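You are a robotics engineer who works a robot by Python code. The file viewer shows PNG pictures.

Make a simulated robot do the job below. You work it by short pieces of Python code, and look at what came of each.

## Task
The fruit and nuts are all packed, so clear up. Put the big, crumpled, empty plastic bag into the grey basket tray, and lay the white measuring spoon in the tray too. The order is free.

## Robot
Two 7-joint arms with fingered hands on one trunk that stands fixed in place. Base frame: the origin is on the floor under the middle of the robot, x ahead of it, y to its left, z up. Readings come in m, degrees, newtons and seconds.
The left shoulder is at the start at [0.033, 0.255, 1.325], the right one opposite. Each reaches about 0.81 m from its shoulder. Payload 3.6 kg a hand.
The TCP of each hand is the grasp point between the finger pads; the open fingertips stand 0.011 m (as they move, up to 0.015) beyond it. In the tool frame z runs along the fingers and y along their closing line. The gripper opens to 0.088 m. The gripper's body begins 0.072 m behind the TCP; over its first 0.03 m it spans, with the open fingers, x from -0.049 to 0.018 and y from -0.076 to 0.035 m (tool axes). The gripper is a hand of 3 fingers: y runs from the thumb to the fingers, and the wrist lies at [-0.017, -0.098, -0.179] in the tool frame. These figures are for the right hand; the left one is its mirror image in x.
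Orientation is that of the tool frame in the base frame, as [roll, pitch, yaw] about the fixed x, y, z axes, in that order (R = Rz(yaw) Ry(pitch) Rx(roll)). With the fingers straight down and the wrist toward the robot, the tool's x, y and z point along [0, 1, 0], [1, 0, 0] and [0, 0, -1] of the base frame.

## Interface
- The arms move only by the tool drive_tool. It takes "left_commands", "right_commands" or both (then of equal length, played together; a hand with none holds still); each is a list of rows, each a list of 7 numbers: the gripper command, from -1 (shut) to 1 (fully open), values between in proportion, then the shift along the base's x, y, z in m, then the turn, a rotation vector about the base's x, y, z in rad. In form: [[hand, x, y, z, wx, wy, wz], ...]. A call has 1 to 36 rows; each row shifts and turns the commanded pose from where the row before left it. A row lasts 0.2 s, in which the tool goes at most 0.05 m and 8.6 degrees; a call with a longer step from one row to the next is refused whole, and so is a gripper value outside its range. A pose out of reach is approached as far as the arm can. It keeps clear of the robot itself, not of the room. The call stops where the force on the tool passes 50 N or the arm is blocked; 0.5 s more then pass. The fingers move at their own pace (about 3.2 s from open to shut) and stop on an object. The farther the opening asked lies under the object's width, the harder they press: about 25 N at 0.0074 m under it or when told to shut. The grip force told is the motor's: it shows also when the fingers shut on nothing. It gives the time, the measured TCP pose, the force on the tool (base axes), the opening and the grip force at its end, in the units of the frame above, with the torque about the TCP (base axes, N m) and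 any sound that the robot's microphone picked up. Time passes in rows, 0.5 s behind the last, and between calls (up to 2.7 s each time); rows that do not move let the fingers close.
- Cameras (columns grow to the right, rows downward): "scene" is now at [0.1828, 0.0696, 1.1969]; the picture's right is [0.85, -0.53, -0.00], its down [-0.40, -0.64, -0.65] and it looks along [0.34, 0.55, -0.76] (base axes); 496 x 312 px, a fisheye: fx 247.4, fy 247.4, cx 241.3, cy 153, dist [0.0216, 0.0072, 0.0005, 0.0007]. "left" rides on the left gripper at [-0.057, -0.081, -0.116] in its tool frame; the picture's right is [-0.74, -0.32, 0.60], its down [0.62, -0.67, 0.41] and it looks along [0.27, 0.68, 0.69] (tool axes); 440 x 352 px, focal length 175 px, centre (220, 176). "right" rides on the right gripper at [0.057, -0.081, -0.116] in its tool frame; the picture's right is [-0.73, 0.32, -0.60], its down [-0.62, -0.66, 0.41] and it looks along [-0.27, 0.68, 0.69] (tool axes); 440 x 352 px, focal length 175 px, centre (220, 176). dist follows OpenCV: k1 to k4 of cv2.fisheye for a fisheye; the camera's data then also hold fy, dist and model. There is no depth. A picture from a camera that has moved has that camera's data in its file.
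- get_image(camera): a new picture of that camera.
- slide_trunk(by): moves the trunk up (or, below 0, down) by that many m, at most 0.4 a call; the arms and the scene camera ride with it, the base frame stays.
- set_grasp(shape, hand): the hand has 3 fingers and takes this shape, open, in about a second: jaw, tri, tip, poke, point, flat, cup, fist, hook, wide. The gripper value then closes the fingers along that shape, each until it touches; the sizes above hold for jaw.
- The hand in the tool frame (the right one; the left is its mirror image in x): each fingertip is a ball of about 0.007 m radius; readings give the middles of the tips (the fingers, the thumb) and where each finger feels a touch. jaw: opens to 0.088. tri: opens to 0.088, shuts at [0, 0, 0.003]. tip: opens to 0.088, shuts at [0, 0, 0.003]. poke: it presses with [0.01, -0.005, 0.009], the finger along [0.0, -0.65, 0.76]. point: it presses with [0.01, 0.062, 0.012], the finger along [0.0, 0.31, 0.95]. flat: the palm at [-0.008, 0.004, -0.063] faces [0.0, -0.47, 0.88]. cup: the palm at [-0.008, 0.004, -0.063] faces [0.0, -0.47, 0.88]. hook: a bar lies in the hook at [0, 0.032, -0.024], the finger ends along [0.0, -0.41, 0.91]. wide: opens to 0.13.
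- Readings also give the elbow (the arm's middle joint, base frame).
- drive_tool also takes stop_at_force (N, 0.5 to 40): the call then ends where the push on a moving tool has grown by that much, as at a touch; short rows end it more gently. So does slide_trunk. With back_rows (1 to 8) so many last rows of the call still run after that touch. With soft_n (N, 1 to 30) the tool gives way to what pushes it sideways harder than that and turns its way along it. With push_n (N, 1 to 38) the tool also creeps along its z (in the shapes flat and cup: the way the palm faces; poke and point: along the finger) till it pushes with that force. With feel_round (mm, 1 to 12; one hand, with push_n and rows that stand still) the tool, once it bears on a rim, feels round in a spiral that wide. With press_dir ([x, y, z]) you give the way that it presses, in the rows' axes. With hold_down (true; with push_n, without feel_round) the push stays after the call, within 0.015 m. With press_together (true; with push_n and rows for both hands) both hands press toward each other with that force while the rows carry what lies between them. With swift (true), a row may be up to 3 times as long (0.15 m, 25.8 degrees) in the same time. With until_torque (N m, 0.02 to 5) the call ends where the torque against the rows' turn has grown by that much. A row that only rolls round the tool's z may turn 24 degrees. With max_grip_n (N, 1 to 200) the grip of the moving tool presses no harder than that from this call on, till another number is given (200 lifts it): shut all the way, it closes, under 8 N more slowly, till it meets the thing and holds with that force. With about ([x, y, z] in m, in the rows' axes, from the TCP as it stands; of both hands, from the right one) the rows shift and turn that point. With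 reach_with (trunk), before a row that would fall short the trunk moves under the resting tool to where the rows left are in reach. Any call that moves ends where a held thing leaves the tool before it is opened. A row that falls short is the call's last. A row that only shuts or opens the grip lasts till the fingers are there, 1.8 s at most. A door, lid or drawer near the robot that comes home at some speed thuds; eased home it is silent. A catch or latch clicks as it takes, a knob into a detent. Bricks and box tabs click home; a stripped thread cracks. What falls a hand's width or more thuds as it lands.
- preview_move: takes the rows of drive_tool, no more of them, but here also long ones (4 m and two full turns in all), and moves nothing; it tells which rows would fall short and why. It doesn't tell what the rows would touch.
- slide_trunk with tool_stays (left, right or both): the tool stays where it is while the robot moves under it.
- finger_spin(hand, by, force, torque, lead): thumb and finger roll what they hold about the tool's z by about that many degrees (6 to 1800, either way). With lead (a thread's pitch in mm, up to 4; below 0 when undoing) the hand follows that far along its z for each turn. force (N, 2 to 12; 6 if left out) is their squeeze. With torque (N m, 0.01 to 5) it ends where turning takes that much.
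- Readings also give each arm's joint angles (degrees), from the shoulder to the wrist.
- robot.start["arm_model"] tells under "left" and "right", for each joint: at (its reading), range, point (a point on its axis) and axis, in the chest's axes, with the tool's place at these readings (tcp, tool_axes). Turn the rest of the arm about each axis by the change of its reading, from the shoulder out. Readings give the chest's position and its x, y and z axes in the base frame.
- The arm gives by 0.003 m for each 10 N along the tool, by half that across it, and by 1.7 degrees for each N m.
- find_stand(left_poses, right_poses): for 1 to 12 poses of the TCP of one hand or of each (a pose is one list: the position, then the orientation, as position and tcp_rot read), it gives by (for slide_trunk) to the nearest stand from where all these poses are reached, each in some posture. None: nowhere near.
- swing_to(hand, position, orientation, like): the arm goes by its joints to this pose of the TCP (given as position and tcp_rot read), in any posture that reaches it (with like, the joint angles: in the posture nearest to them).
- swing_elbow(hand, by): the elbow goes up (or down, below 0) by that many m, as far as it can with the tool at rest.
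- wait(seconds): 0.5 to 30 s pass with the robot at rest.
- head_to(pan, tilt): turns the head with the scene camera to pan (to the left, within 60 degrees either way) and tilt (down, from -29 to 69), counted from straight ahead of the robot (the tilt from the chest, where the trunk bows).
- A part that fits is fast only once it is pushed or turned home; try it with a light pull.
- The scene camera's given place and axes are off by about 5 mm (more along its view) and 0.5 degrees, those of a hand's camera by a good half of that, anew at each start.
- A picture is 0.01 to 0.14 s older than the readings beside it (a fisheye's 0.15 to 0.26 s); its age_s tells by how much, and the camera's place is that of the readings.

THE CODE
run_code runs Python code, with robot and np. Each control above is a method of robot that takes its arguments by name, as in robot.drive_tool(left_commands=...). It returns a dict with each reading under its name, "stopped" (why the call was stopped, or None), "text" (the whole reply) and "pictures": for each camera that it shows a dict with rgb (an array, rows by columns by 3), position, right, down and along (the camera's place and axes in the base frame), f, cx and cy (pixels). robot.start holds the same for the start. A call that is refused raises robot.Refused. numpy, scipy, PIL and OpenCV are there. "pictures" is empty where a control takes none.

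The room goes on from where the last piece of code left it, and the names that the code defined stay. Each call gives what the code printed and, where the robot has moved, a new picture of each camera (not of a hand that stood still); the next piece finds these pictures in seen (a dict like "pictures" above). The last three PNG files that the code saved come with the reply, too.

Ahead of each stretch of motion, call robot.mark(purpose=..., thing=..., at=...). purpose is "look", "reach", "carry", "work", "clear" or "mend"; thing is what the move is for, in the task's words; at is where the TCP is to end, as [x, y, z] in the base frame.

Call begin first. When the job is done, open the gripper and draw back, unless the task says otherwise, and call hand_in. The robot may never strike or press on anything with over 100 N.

Request:
begin()

```text
The code runs in /workdir/runs/start0.
t: 0.0
left_position: [0.3574, 0.4477, 1.1691]
left_tcp_rot: [-179.9, 0.0, 89.9]
left_ft_force: [-0.1, 0.0, 0.5]
left_wrist_torque: [-0.02, -0.03, 0.04]
left_width: 0.0877
left_grip_force: 0.2
left_shape: jaw
left_fingertips: [[-0.0109, 0.0511, 0.0023], [0.0098, 0.0514, 0.0028], [0.0009, -0.0517, 0.0012]]
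left_joint angles: [-6.7, 59.3, 35.6, 130.1, 65.0, -93.0, 19.1]
left_elbow: [0.0344, 0.5295, 1.1773]
right_position: [0.4385, 0.0259, 1.1961]
right_tcp_rot: [-179.9, 0.1, 90.0]
right_ft_force: [-0.4, -0.4, -0.5]
right_wrist_torque: [0.01, -0.02, -0.01]
right_width: 0.0874
right_grip_force: 0.0
right_shape: jaw
right_fingertips: [[0.0103, 0.0511, 0.0022], [-0.0096, 0.0515, 0.0032], [0.0004, -0.0509, 0.0009]]
right_joint angles: [104.3, 10.3, -92.6, 106.9, -115.4, 90.4, -83.0]
right_elbow: [0.3361, -0.2821, 1.3893]
trunk travel left (down, up): [-0.467, 0.29]
chest position: [0.0166, 0.0015, 1.3255]
chest axes: [[0.9993, 0.0004, -0.0361], [-0.0004, 1.0, -0.0013], [0.0361, 0.0013, 0.9993]]
head pan, tilt: [58.1, 49.1]
at 0 s; pictures: scene, right, left
```

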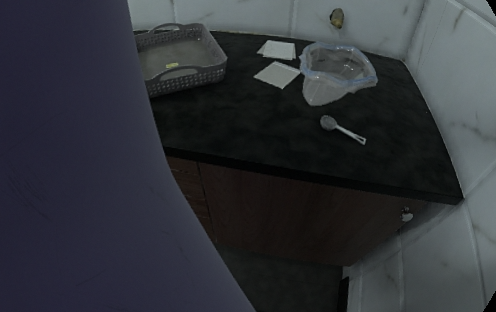

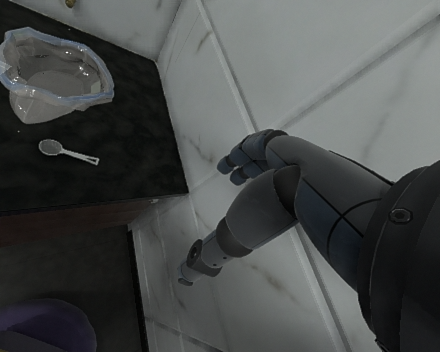

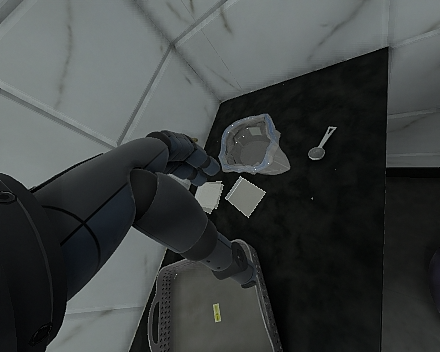

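```python
from PIL import Image
import cv2, json
s=robot.start
print(s.keys())
for k,v in s['pictures'].items():
    print(k,{a:(b if a!='rgb' else b.shape) for a,b in v.items()})
def save(p,name,sc=3,crop=None,gamma=0.7):
    im=p['rgb']
    if crop: im=im[crop[1]:crop[3],crop[0]:crop[2]]
    im=(255*(im/255.)**gamma).astype(np.uint8)
    im=cv2.resize(im,None,fx=sc,fy=sc,interpolation=cv2.INTER_CUBIC)
    Image.fromarray(im).save(name)
for k in s['pictures']: save(s['pictures'][k],k+'.png')
print(s['arm_model'])
```

```text
dict_keys(['stopped', 'text', 't', 'left_position', 'left_tcp_rot', 'left_ft_force', 'left_wrist_torque', 'left_width', 'left_grip_force', 'left_shape', 'left_fingertips', 'left_joint angles', 'left_elbow', 'right_position', 'right_tcp_rot', 'right_ft_force', 'right_wrist_torque', 'right_width', 'right_grip_force', 'right_shape', 'right_fingertips', 'right_joint angles', 'right_elbow', 'trunk travel left (down, up)', 'chest position', 'chest axes', 'head pan, tilt', 'pictures', 'arm_model'])
scene {'position': array([0.1828, 0.0696, 1.1969]), 'right': array([ 0.8491, -0.5282, -0.0012]), 'down': array([-0.4009, -0.643 , -0.6525]), 'along': array([ 0.3438,  0.5546, -0.7578]), 'f': 247.4, 'cx': 241.3, 'cy': 153.0, 'fy': 247.4, 'dist': array([0.0216, 0.0072, 0.0005, 0.0007]), 'model': 'fisheye', 'age_s': 0.208, 'rgb': (312, 496, 3)}
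right {'position': array([0.3582, 0.0829, 1.3131]), 'right': array([ 0.32  , -0.7339,  0.5992]), 'down': array([-0.6652, -0.6243, -0.4095]), 'along': array([ 0.6746, -0.2675, -0.688 ]), 'f': 174.8, 'cx': 220.0, 'cy': 176.0, 'age_s': 0.045, 'rgb': (352, 440, 3)}
left {'position': array([0.2769, 0.3901, 1.2858]), 'right': array([-0.3181, -0.7363, -0.5973]), 'down': array([-0.6667,  0.6216, -0.4113]), 'along': array([ 0.6741,  0.2674, -0.6885]), 'f': 174.8, 'cx': 220.0, 'cy': 176.0, 'age_s': 0.024, 'rgb': (352, 440, 3)}
{'left': {'at': [-6.74, 59.31, 35.64, 130.14, 64.96, -92.98, 19.11], 'range': [[-66.0, 170.0], [-23.0, 147.0], [-147.0, 147.0], [2.0, 144.0], [-164.0, 164.0], [-115.0, 115.0], [-172.0, 172.0]], 'point': [[0.017, 0.1849, 0.001], [0.017, 0.2529, 0.0011], [0.0115, 0.3334, -0.0463], [0.0238, 0.53, -0.145], [0.1032, 0.5246, -0.0901], [0.2401, 0.4604, 0.0344], [0.2749, 0.4605, -0.0083]], 'axis': [[0.0, -1.0, -0.0013], [0.9934, 0.0002, -0.1151], [0.0588, -0.8606, 0.5059], [0.4984, -0.4138, -0.7618], [-0.6992, 0.3278, -0.6354], [-0.2535, -0.9446, -0.2084], [-0.6313, -0.0017, 0.7756]], 'slides': [False, False, False, False, False, False, False], 'tcp': [0.3446, 0.444, -0.1408], 'tool_axes': [[-0.0005, 1.0, 0.0018], [0.9993, 0.0005, 0.0374], [0.0374, 0.0018, -0.9993]]}, 'right': {'at': [104.25, 10.32, -92.63, 106.9, -115.35, 90.44, -82.96], 'range': [[-66.0, 170.0], [-23.0, 147.0], [-147.0, 147.0], [2.0, 144.0], [-164.0, 164.0], [-115.0, 115.0], [-172.0, 172.0]], 'point': [[0.017, -0.1883, 0.0005], [0.017, -0.2563, 0.0004], [0.1062, -0.2731, 0.0233], [0.3197, -0.2836, 0.0766], [0.3386, -0.1888, 0.077], [0.319, 0.0055, 0.0634], [0.3537, 0.0056, 0.0207]], 'axis': [[0.0, -1.0, -0.0013], [0.2484, 0.0013, -0.9687], [0.953, -0.1793, 0.2442], [-0.2402, 0.0439, 0.9697], [-0.1004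, 0.9925, -0.0698], [-0.7697, -0.1219, -0.6266], [0.6312, 0.0015, -0.7756]], 'slides': [False, False, False, False, False, False, False], 'tcp': [0.4234, 0.0226, -0.1118], 'tool_axes': [[-0.0004, 1.0, 0.0016], [0.9993, 0.0004, 0.0373], [0.0373, 0.0016, -0.9993]]}}
at 0 s; pictures: scene.png, right.png, left.png
```

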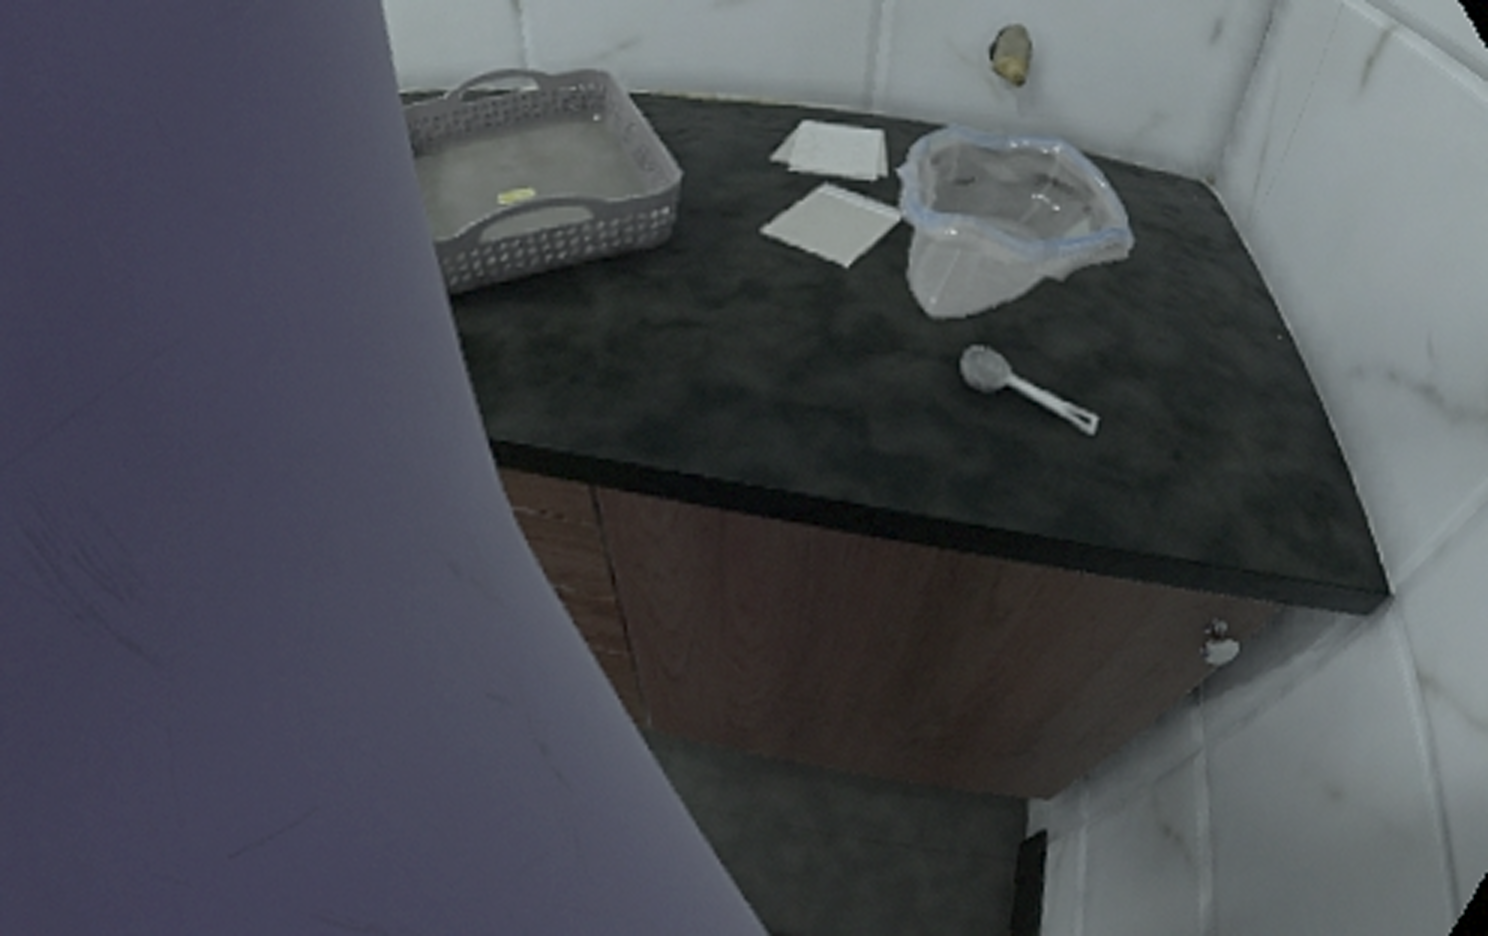

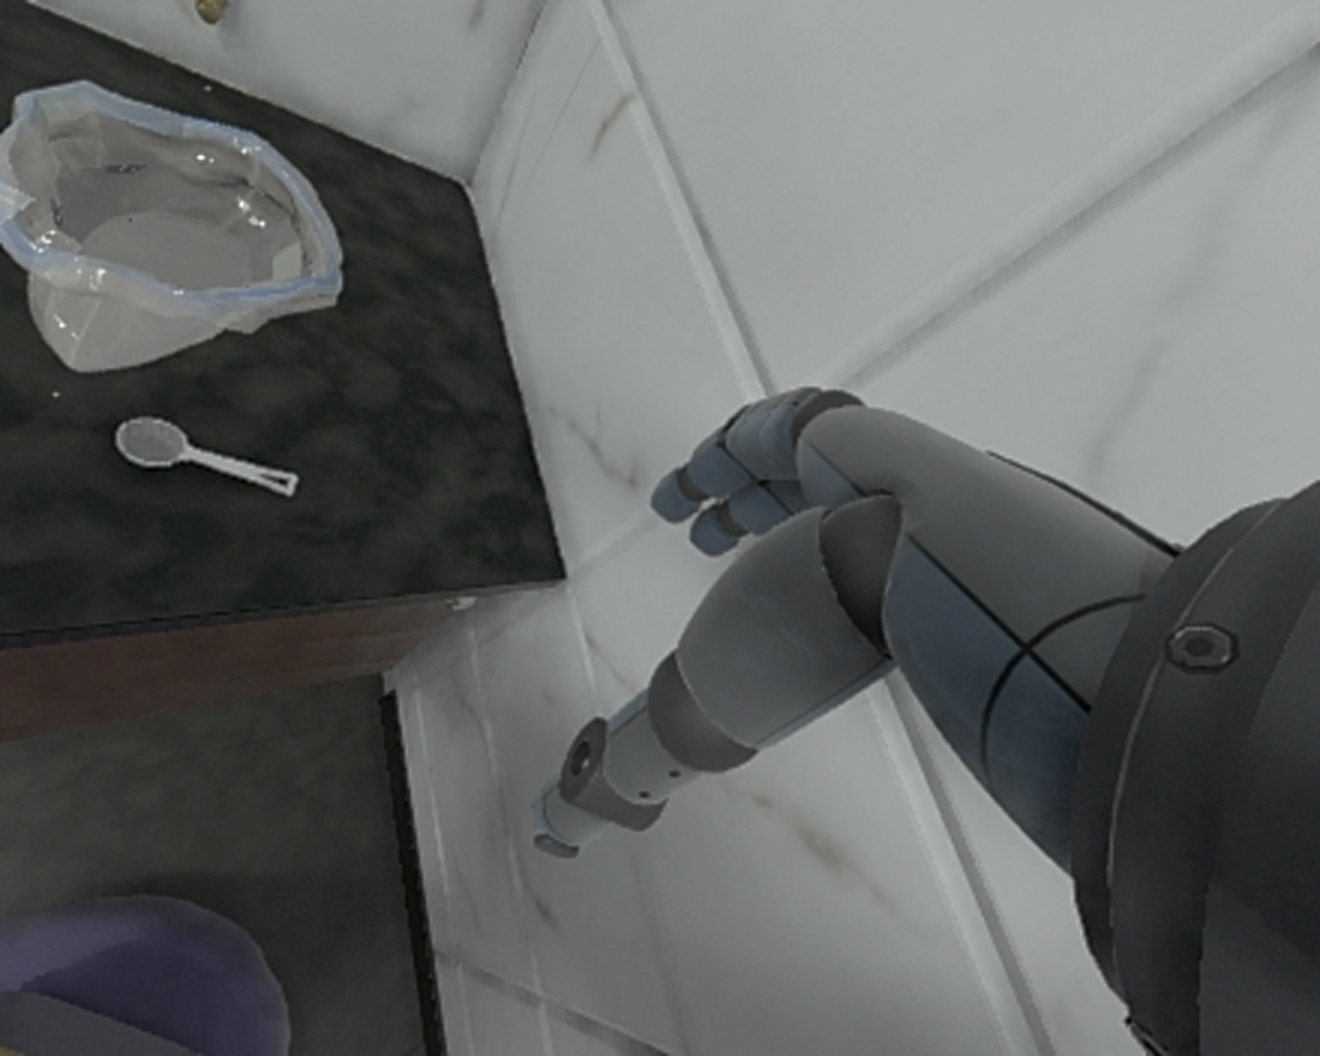

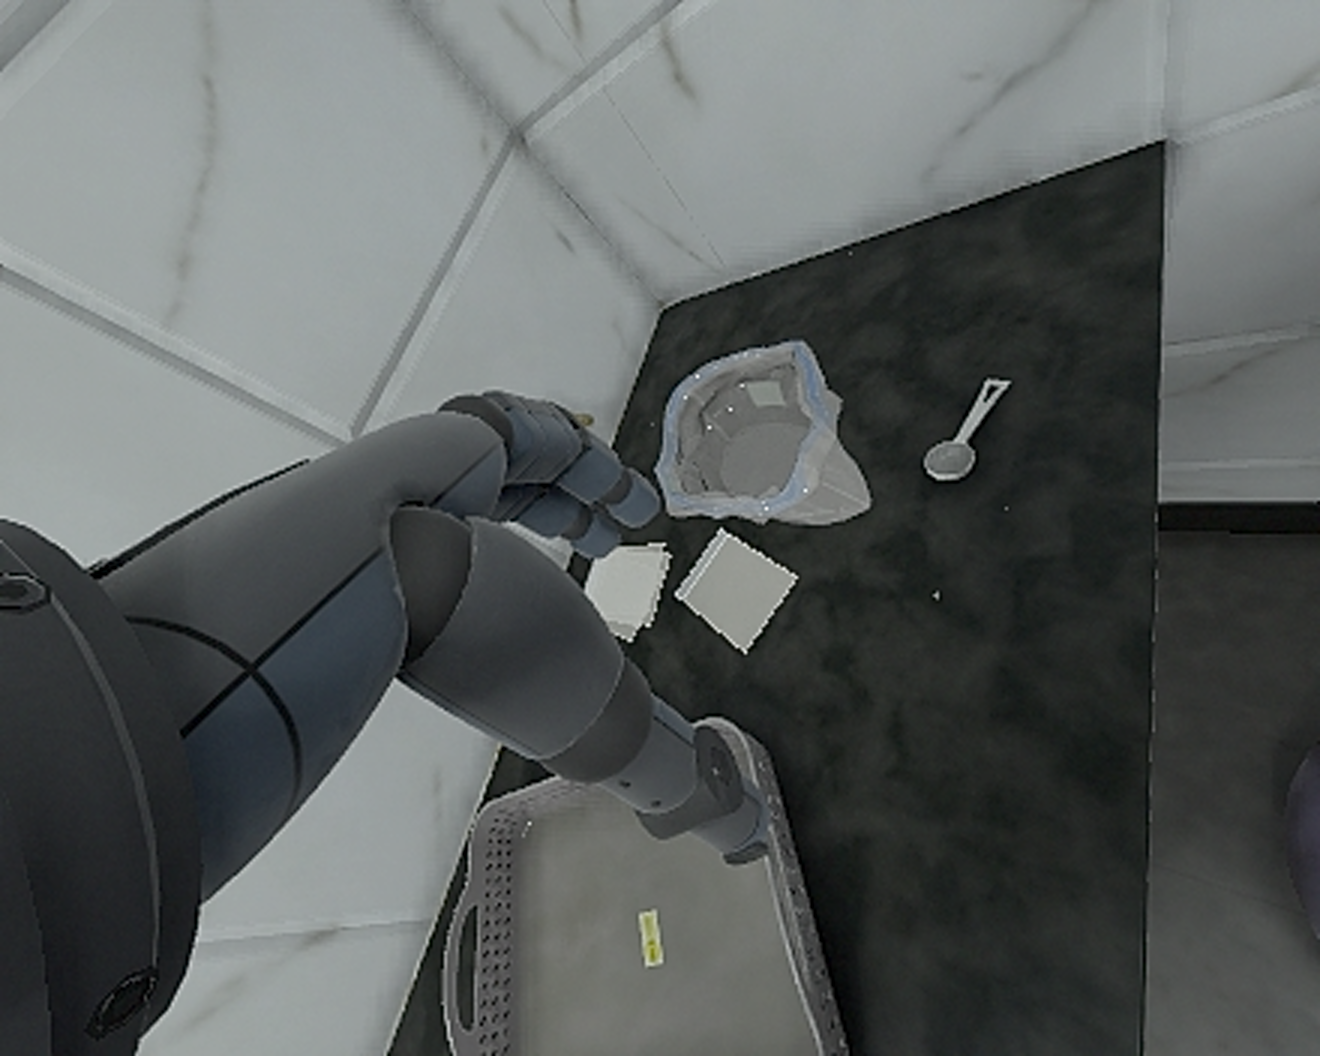

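```python
from scipy.spatial.transform import Rotation as Rot
np.set_printoptions(precision=4,suppress=True)
def ray(p,u,v):
    if p.get('model')=='fisheye':
        K=np.array([[p['f'],0,p['cx']],[0,p['fy'],p['cy']],[0,0,1]])
        x,y=cv2.fisheye.undistortPoints(np.array([[[u,v]]],float),K,np.array(p['dist'],float))[0,0]
    else: x,y=(u-p['cx'])/p['f'],(v-p['cy'])/p['f']
    d=x*p['right']+y*p['down']+p['along']
    return np.array(p['position']),d/np.linalg.norm(d)
def proj(p,X):
    X=np.atleast_2d(X)-p['position']
    c=np.stack([X@p['right'],X@p['down'],X@p['along']],1)
    if p.get('model')=='fisheye':
        r=np.hypot(c[:,0],c[:,1]);th=np.arctan2(r,c[:,2]);k=p['dist']
        td=th*(1+k[0]*th**2+k[1]*th**4+k[2]*th**6+k[3]*th**8)
        return np.stack([p['cx']+p['f']*td*c[:,0]/r,p['cy']+p['fy']*td*c[:,1]/r],1)
    return np.stack([p['cx']+p['f']*c[:,0]/c[:,2],p['cy']+p['f']*c[:,1]/c[:,2]],1)
def tri(obs):
    A=np.zeros((3,3));b=np.zeros(3);rs=[]
    for p,u,v in obs:
        o,d=ray(p,u,v);M=np.eye(3)-np.outer(d,d);A+=M;b+=M@o;rs.append((o,M))
    X=np.linalg.solve(A,b)
    return X,[round(float(np.linalg.norm(M@(X-o))),4) for o,M in rs]
def onz(p,u,v,z):
    o,d=ray(p,u,v);return o+d*(z-o[2])/d[2]
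P0=s['pictures'];S,R,L=P0['scene'],P0['right'],P0['left']
def q(p,u,v,sc=3,c=(0,0)): return (p,(u+.5)/sc-.5+c[0],(v+.5)/sc-.5+c[1])
print('spoon bowl',tri([q(S,985,369),q(R,151,442),q(L,949,461)]))
print('spoon end',tri([q(S,1095,425),q(R,295,485),q(L,998,381)]))
print('counter front corner',tri([q(S,1390,592),q(R,565,577),q(L,1164,141)]))
print('counter back corner',tri([q(S,1207,183),q(R,465,186),q(L,663,309)]))
print('paper',tri([q(S,848,266),q(L,797,576)]),tri([q(S,762,231),q(L,745,651)]),tri([q(S,826,184),q(L,677,595)]))
print('label',tri([q(S,517,196),q(L,651,938)]))
print('bag corner',tri([q(S,937,317),q(R,77,371),q(L,869,505)]))
save(S,'a.png',8,(285,25,395,155));save(R,'b.png',8,(0,15,130,175));save(L,'c.png',8,(200,100,350,190))
```

```text
spoon bowl (array([0.5384, 0.2927, 0.8563]), [0.0008, 0.0009, 0.0004])
spoon end (array([0.5797, 0.2141, 0.8462]), [0.0015, 0.0018, 0.0007])
counter front corner (array([ 0.6711, -0.0233,  0.8464]), [0.0012, 0.0023, 0.0018])
counter back corner (array([1.0855, 0.3915, 0.8446]), [0.0037, 0.0058, 0.0022])
paper (array([0.5445, 0.4564, 0.8437]), [0.0004, 0.0004]) (array([0.5115, 0.5372, 0.8454]), [0.0003, 0.0003]) (array([0.6135, 0.5766, 0.8477]), [0.0011, 0.0011])
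label (array([0.348 , 0.7264, 0.8475]), [0.0008, 0.0008])
bag corner (array([0.5566, 0.363 , 0.8472]), [0.0022, 0.0022, 0.0014])
at 0 s; pictures: a.png, b.png, c.png
```

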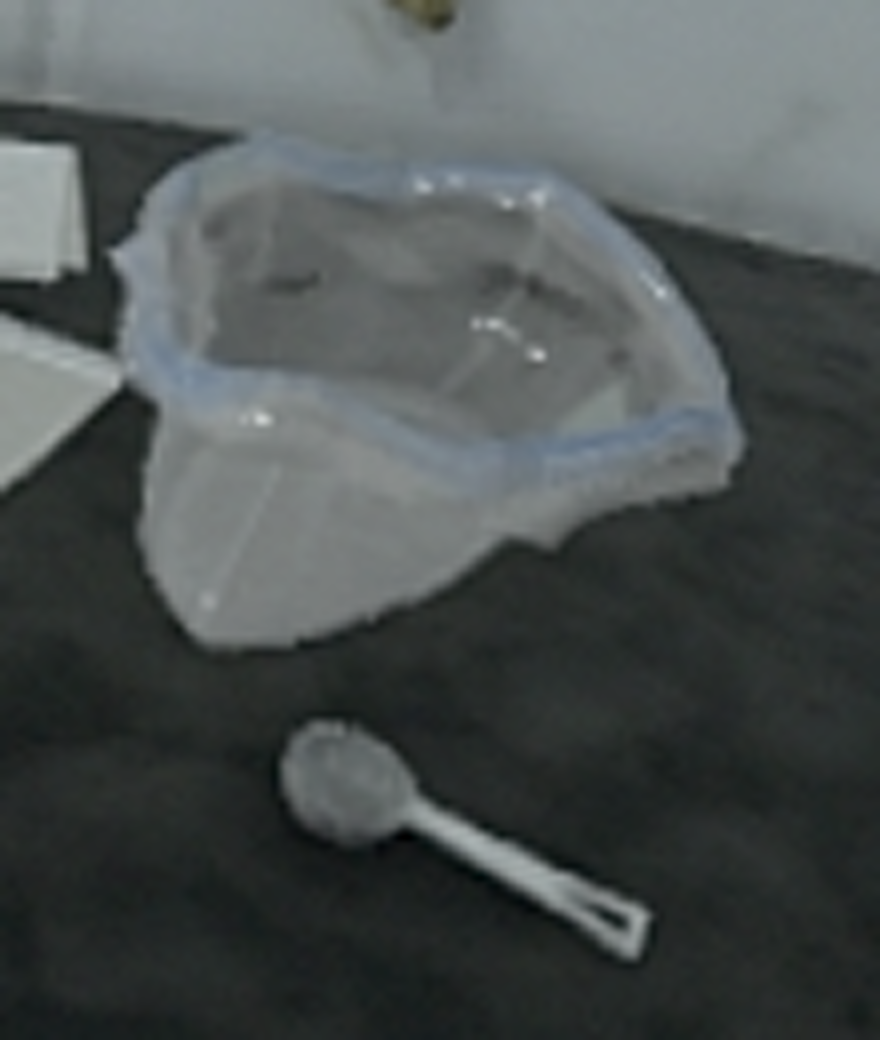

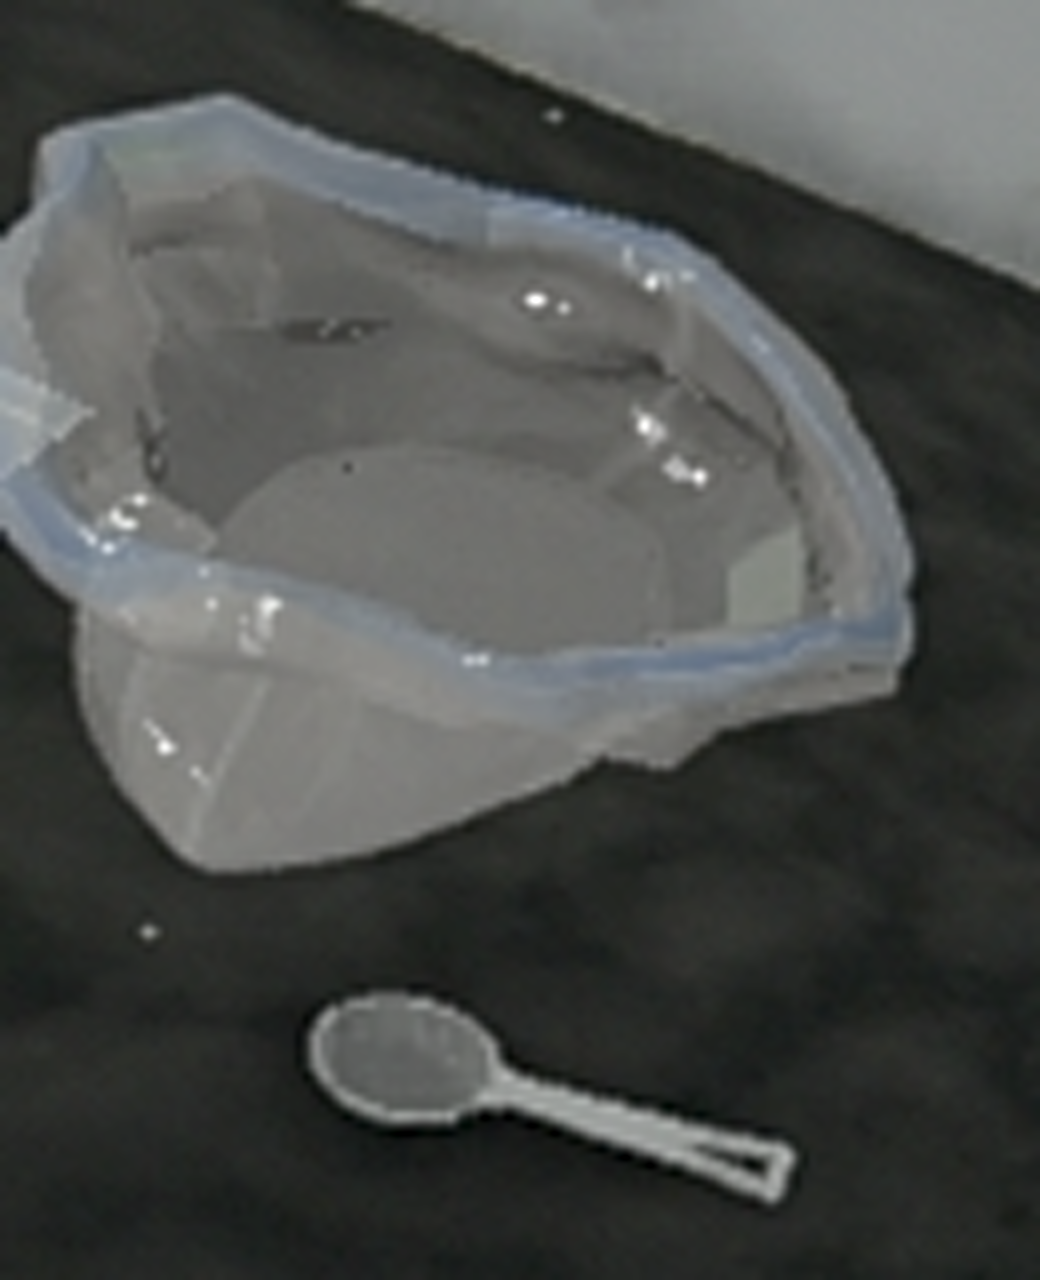

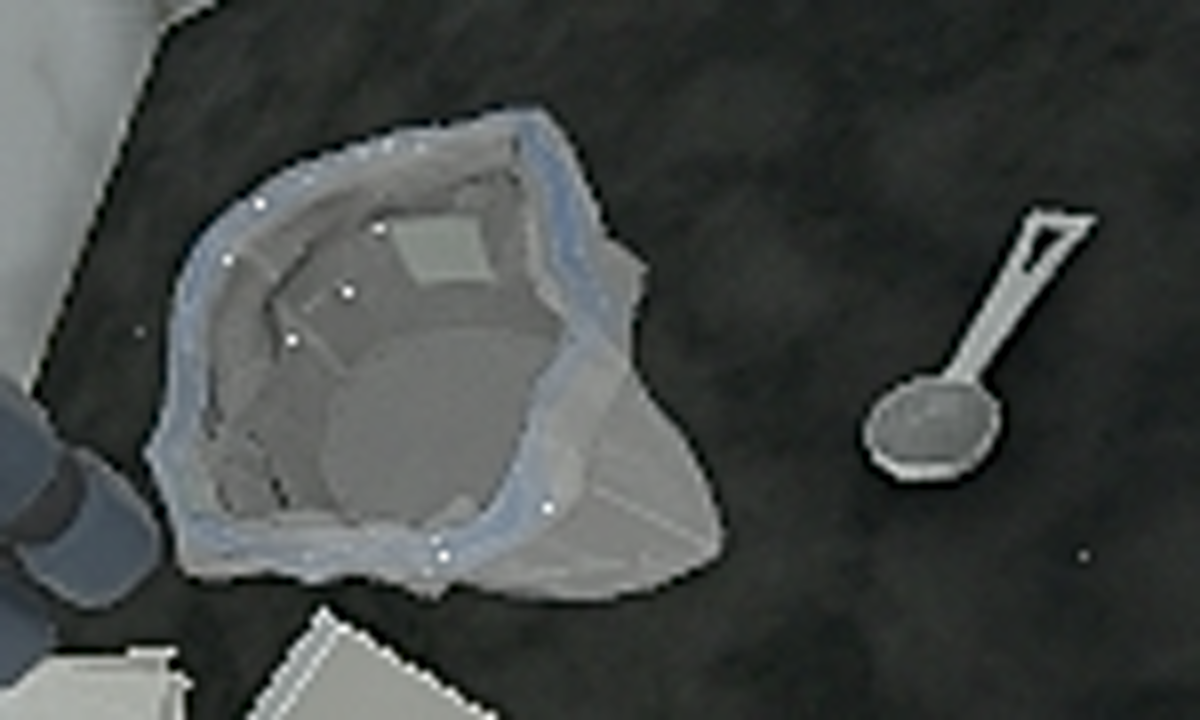

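```python
cS,cR,cL=(285,25),(0,15),(200,100)
def t3(a=None,b=None,c=None):
    o=[]
    if a:o.append(q(S,*a,8,cS))
    if b:o.append(q(R,*b,8,cR))
    if c:o.append(q(L,*c,8,cL))
    return tri(o)
print('rim right corner',t3((725,418),(895,625),(530,122)))
print('rim front dip',t3((490,465),(520,685),(590,335)))
print('rim front left',t3((185,378),(85,555),(480,545)))
print('rim back left',t3((265,145),(228,105),(160,455)))
print('rim back right',t3((548,185),(675,245),(205,250)))
print('flap',t3((550,548),(668,768),(645,268)))
print('label corner',t3((625,380),(798,525),(390,220)))
print('spoon neck',t3((415,812),(505,1085),(958,378)))
print('spoon end a',t3((650,915),(795,1155),(1035,210)))
print('spoon end b',t3((635,960),(778,1202),(1095,218)))
print('spoon bowl',t3((347,783),(405,1057),(933,428)))
def ortho(p,z,name,x0=0.0,x1=1.0,y0=0,y1=1.1,res=0.001):
    xs=np.arange(x1,x0,-res);ys=np.arange(y1,y0,-res)
    X,Y=np.meshgrid(xs,ys,indexing='ij')
    W=np.stack([X.ravel(),Y.ravel(),np.full(X.size,z)],1)
    uv=proj(p,W).astype(np.float32)
    uv[((W-p['position'])@p['along'])<0.01]=-10
    uv=uv.reshape(*X.shape,2)
    im=cv2.remap((255*(p['rgb']/255.)**.7).astype(np.uint8),uv[...,0],uv[...,1],cv2.INTER_CUBIC)
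    st=0.1 if res>=0.0008 else (0.05 if res>0.0003 else 0.02)
    for x in np.arange(np.ceil(x0/st)*st,x1,st):
        r=int(round((x1-x)/res));cv2.line(im,(0,r),(im.shape[1],r),(0,140,0),1);cv2.putText(im,'x%.2f'%x,(2,r-2),0,0.45,(255,255,0))
    for y in np.arange(np.ceil(y0/st)*st,y1,st):
        r=int(round((y1-y)/res));cv2.line(im,(r,0),(r,im.shape[0]),(0,140,0),1);cv2.putText(im,'y%.2f'%y,(r+2,12),0,0.45,(255,255,0))
    Image.fromarray(im).save(name)
ortho(S,0.845,'a.png');ortho(L,0.845,'b.png');ortho(L,0.92,'c.png')
```

```text
rim right corner (array([0.7258, 0.3122, 0.909 ]), [0.0034, 0.0036, 0.0039])
rim front dip (array([0.6333, 0.3458, 0.896 ]), [0.0091, 0.0032, 0.0064])
rim front left (array([0.5874, 0.4217, 0.8938]), [0.0053, 0.0059, 0.0034])
rim back left (array([0.7067, 0.5045, 0.9198]), [0.0014, 0.0015, 0.0012])
rim back right (array([0.7878, 0.4407, 0.9203]), [0.0023, 0.0013, 0.0013])
flap (array([0.6494, 0.3183, 0.8804]), [0.0016, 0.002, 0.0009])
label corner (array([0.7657, 0.3733, 0.8797]), [0.0017, 0.003, 0.0015])
spoon neck (array([0.5488, 0.2753, 0.8549]), [0.0015, 0.0017, 0.0004])
spoon end a (array([0.5868, 0.2171, 0.8472]), [0.0014, 0.0022, 0.0011])
spoon end b (array([0.5709, 0.2092, 0.8461]), [0.0011, 0.0017, 0.0007])
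spoon bowl (array([0.5382, 0.2924, 0.8574]), [0.0008, 0.0009, 0.0004])
at 0 s; pictures: a.png, b.png, c.png
```

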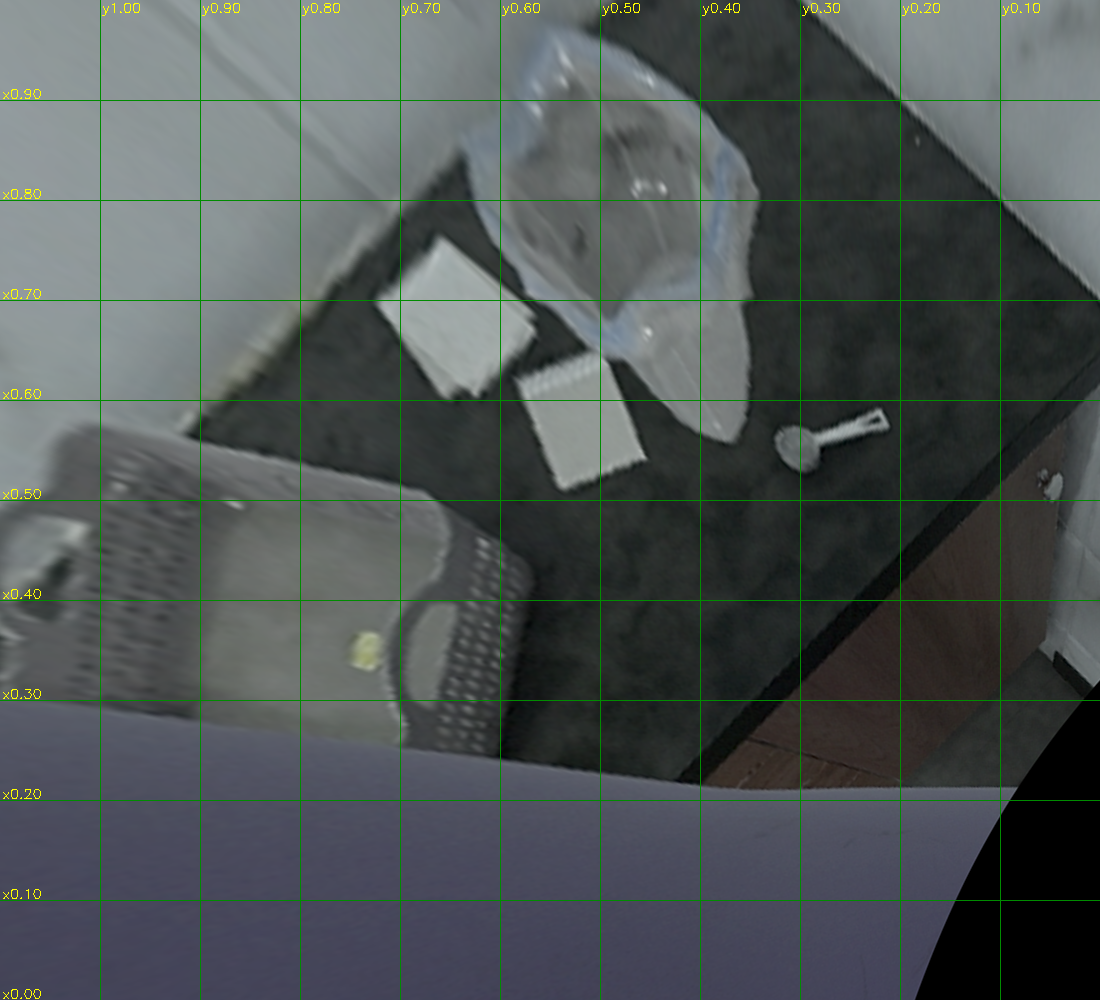

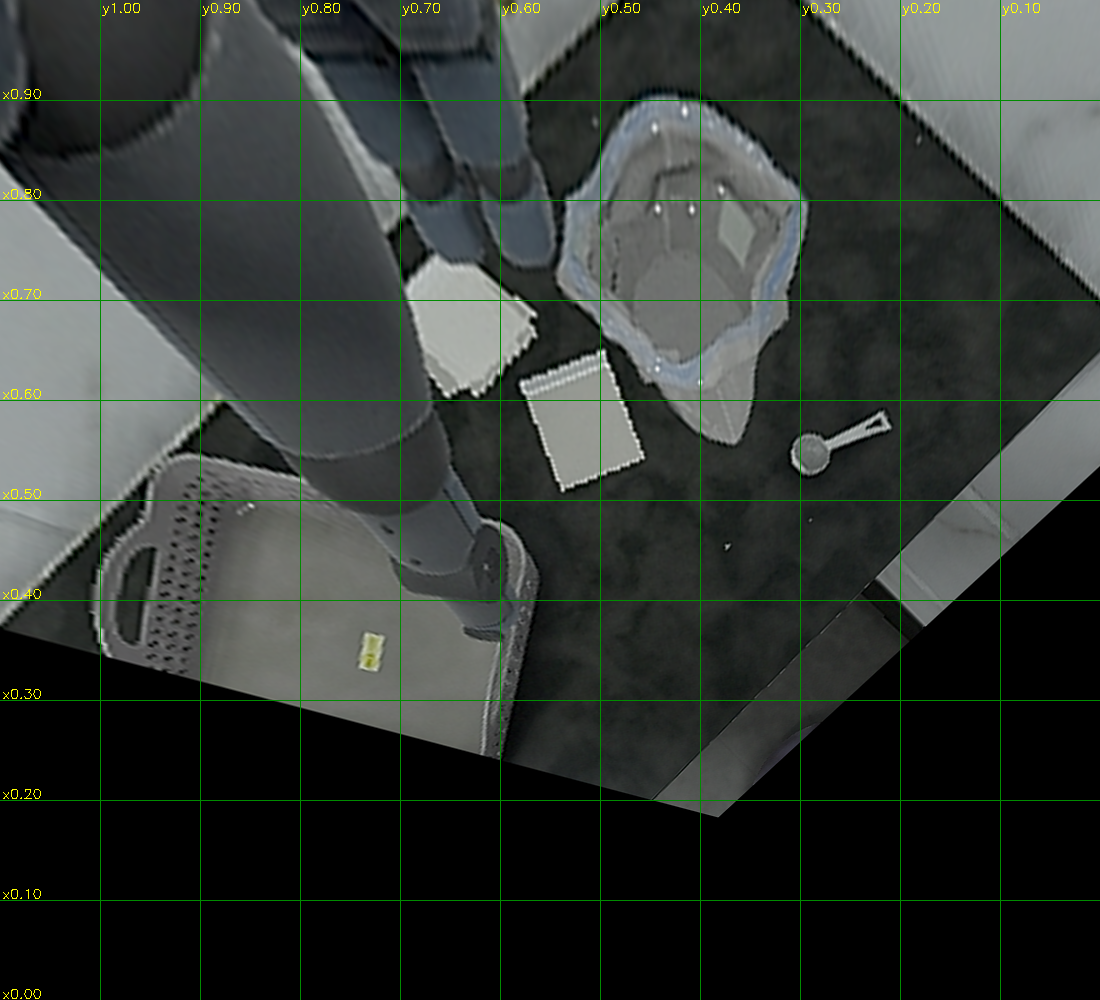

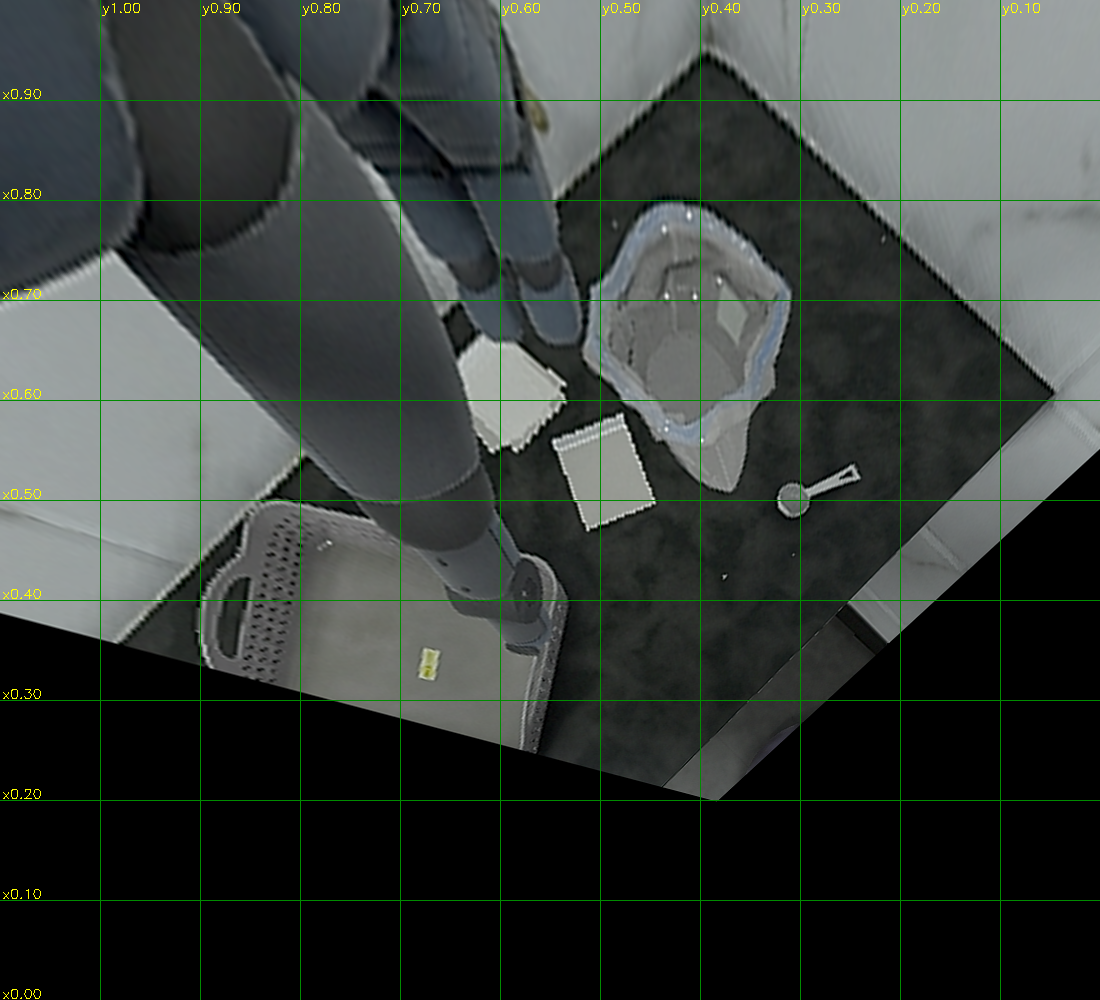

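```python
save(S,'a.png',10,(128,15,238,105));save(L,'b.png',8,(140,230,290,352))
ortho(S,0.905,'c.png',0.15,0.6,0.5,1.0,0.0005)
```

```text
at 0 s; pictures: a.png, b.png, c.png
```

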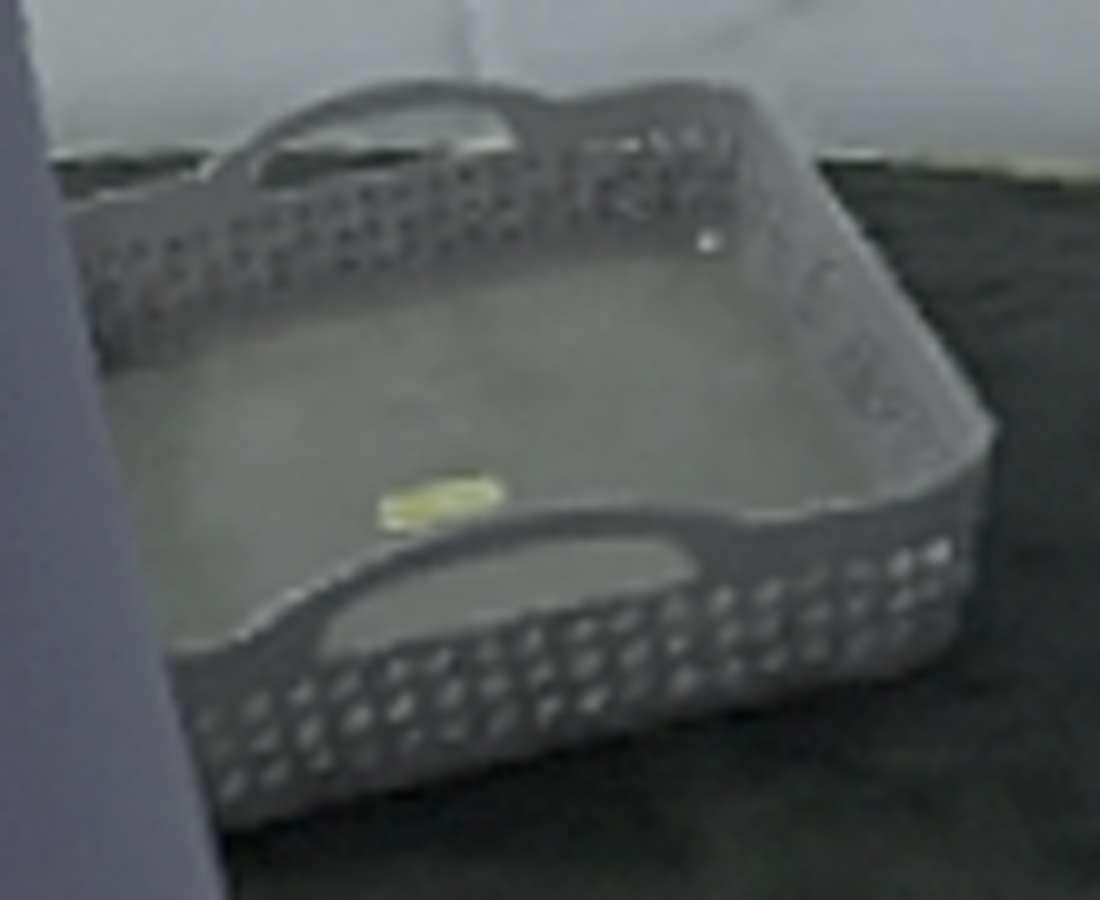

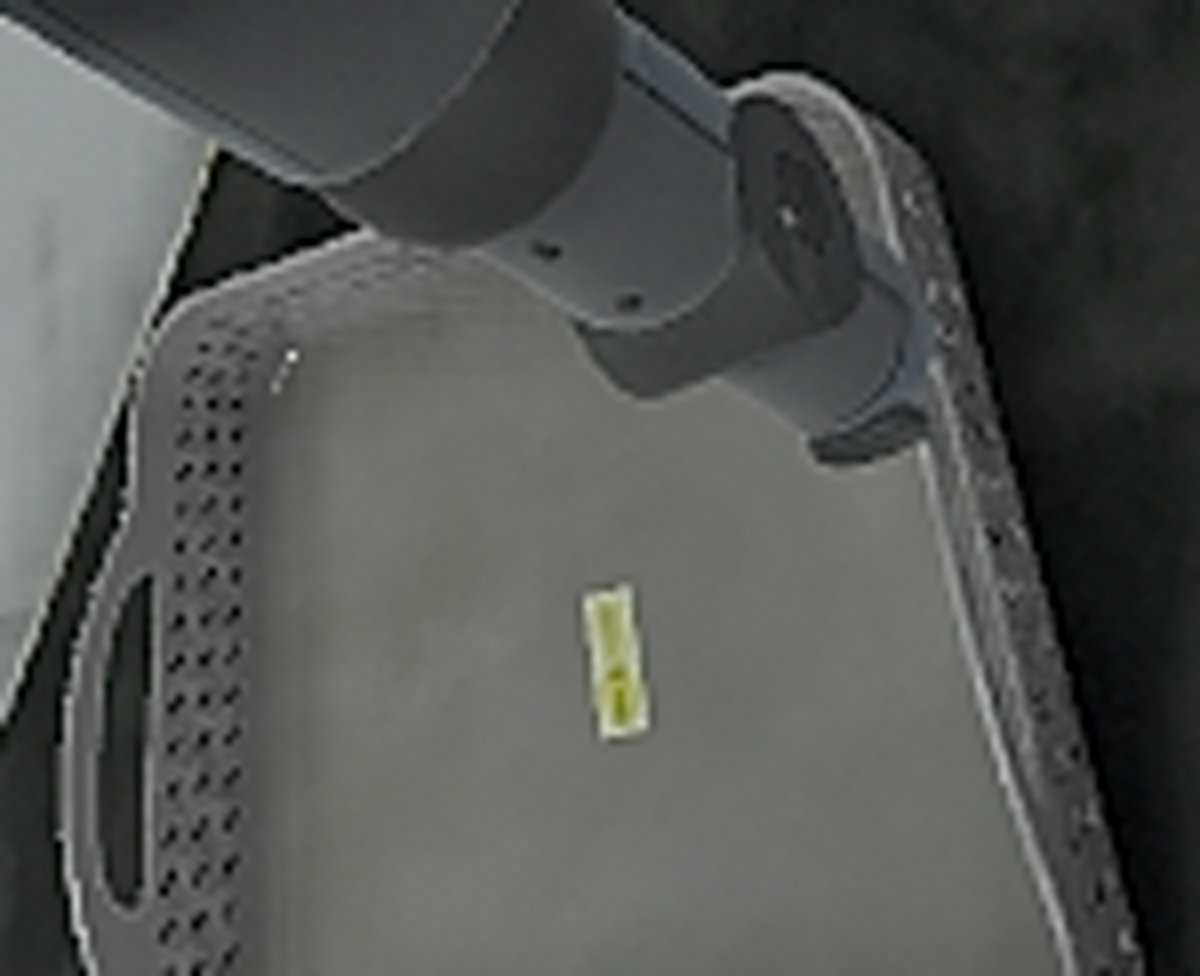

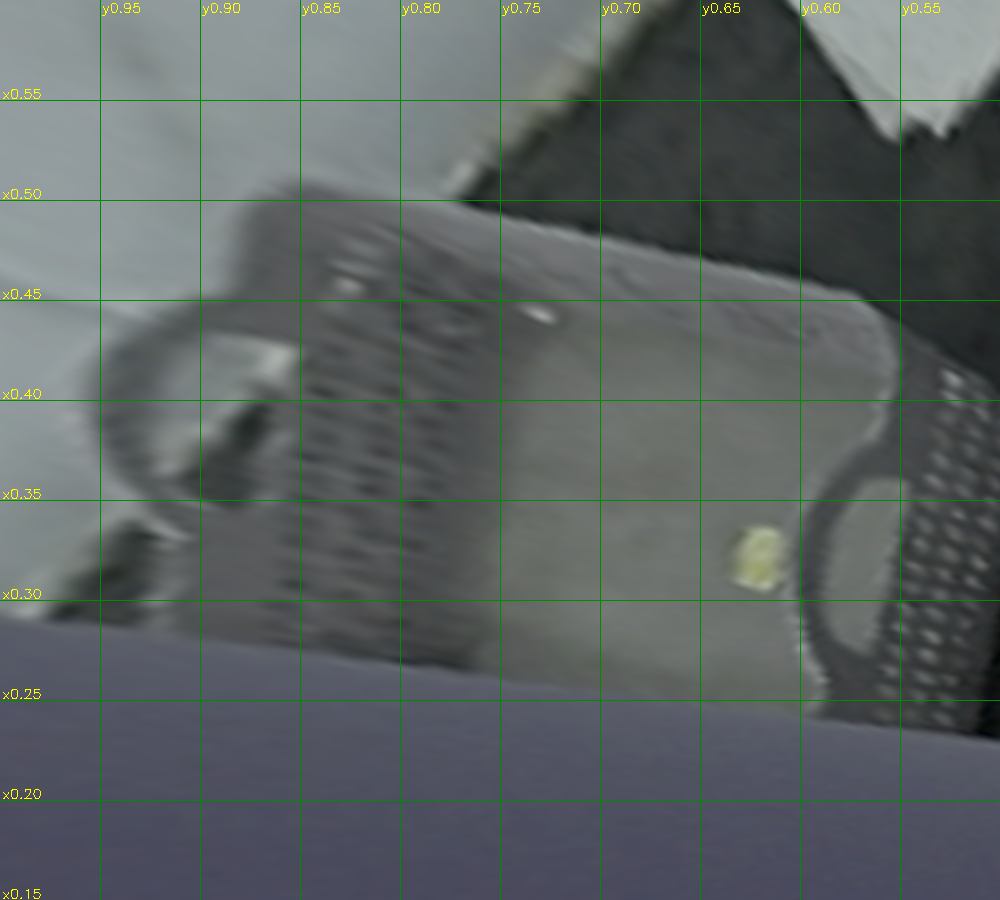

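```python
def t2(a,c): return tri([q(S,*a,10,(128,15)),q(L,*c,8,(140,230))])
print('far hole right',t2((522,148),(152,575)))
print('far hole left',t2((250,190),(138,908)))
print('far handle top',t2((410,80),(62,750)))
print('far right corner',t2((735,88),(165,318)))
print('near right corner',t2((990,440),(820,85)))
def rrect(c,ang,Lg,W,z,r=0.035):
    a=np.array([np.cos(ang),np.sin(ang)]);b=np.array([np.sin(ang),-np.cos(ang)]);pts=[]
    for k,(sa,sb) in enumerate([(1,1),(-1,1),(-1,-1),(1,-1)]):
        for t in np.linspace(0,np.pi/2,6)+k*np.pi/2:
            pts.append(np.r_[c+a*(sa*(Lg/2-r)+r*np.cos(t))+b*(sb*(W/2-r)+r*np.sin(t)),z])
    pts=np.array(pts+[pts[0]])
    return np.concatenate([np.linspace(pts[i],pts[i+1],6) for i in range(len(pts)-1)])
def overlay(p,name,curves,sc=3,crop=None):
    save(p,name,sc,crop);im=np.array(Image.open(name));c=np.array(crop[:2]) if crop else np.zeros(2)
    for k,cu in enumerate(curves):
        uv=(proj(p,cu)-c+.5)*sc-.5
        col=[(255,0,0),(0,255,0),(0,128,255),(255,255,0)][k%4]
        if len(uv)>4: cv2.polylines(im,[uv.round().astype(np.int32)],False,col,1)
        else:
            for w in uv: cv2.circle(im,tuple(int(x) for x in w.round()),4,col,1)
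    Image.fromarray(im).save(name)
TC=np.array([0.353,0.731]);TA=np.radians(78)
rim=rrect(TC,TA,0.335,0.255,0.905)
overlay(S,'a.png',[rim],8,(110,15,238,115));overlay(L,'b.png',[rim],6,(140,230,290,352))
def ori(yaw,tilt=0,side=0):
    R0=Rot.from_matrix(np.array([[0,1,0],[1,0,0],[0,0,-1]]).T)
    return Rot.from_euler('z',yaw,degrees=True)*Rot.from_euler('y',-tilt,degrees=True)*Rot.from_euler('x',side,degrees=True)*R0
def pose(p,r): return list(map(float,p))+list(map(float,r.as_euler('xyz',degrees=True)))
for nm,p,r in [('spoon',(0.558,0.257,0.855),ori(27)),('bag',(0.61,0.385,0.875),ori(32)),('tray far',(0.38,0.85,0.86),ori(78)),('tray near',(0.33,0.62,0.86),ori(78)),('tray mid',(0.35,0.70,0.88),ori(78))]:
    print(nm,robot.find_stand(left_poses=[pose(p,r)])['text'])
```

```text
far hole right (array([0.4359, 0.8844, 0.8918]), [0.0026, 0.0026])
far hole left (array([0.3437, 0.8902, 0.9021]), [0.0006, 0.0006])
far handle top (array([0.3951, 0.8852, 0.9283]), [0.0077, 0.0077])
far right corner (array([0.5057, 0.8476, 0.9077]), [0.0006, 0.0006])
near right corner (array([0.4384, 0.5538, 0.9124]), [0.0027, 0.0027])
spoon by: -0.1
bag by: -0.2
tray far by: -0.3
tray near by: 0.0
tray mid by: -0.1
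at 0 s; pictures: scene, a.png, b.png
```

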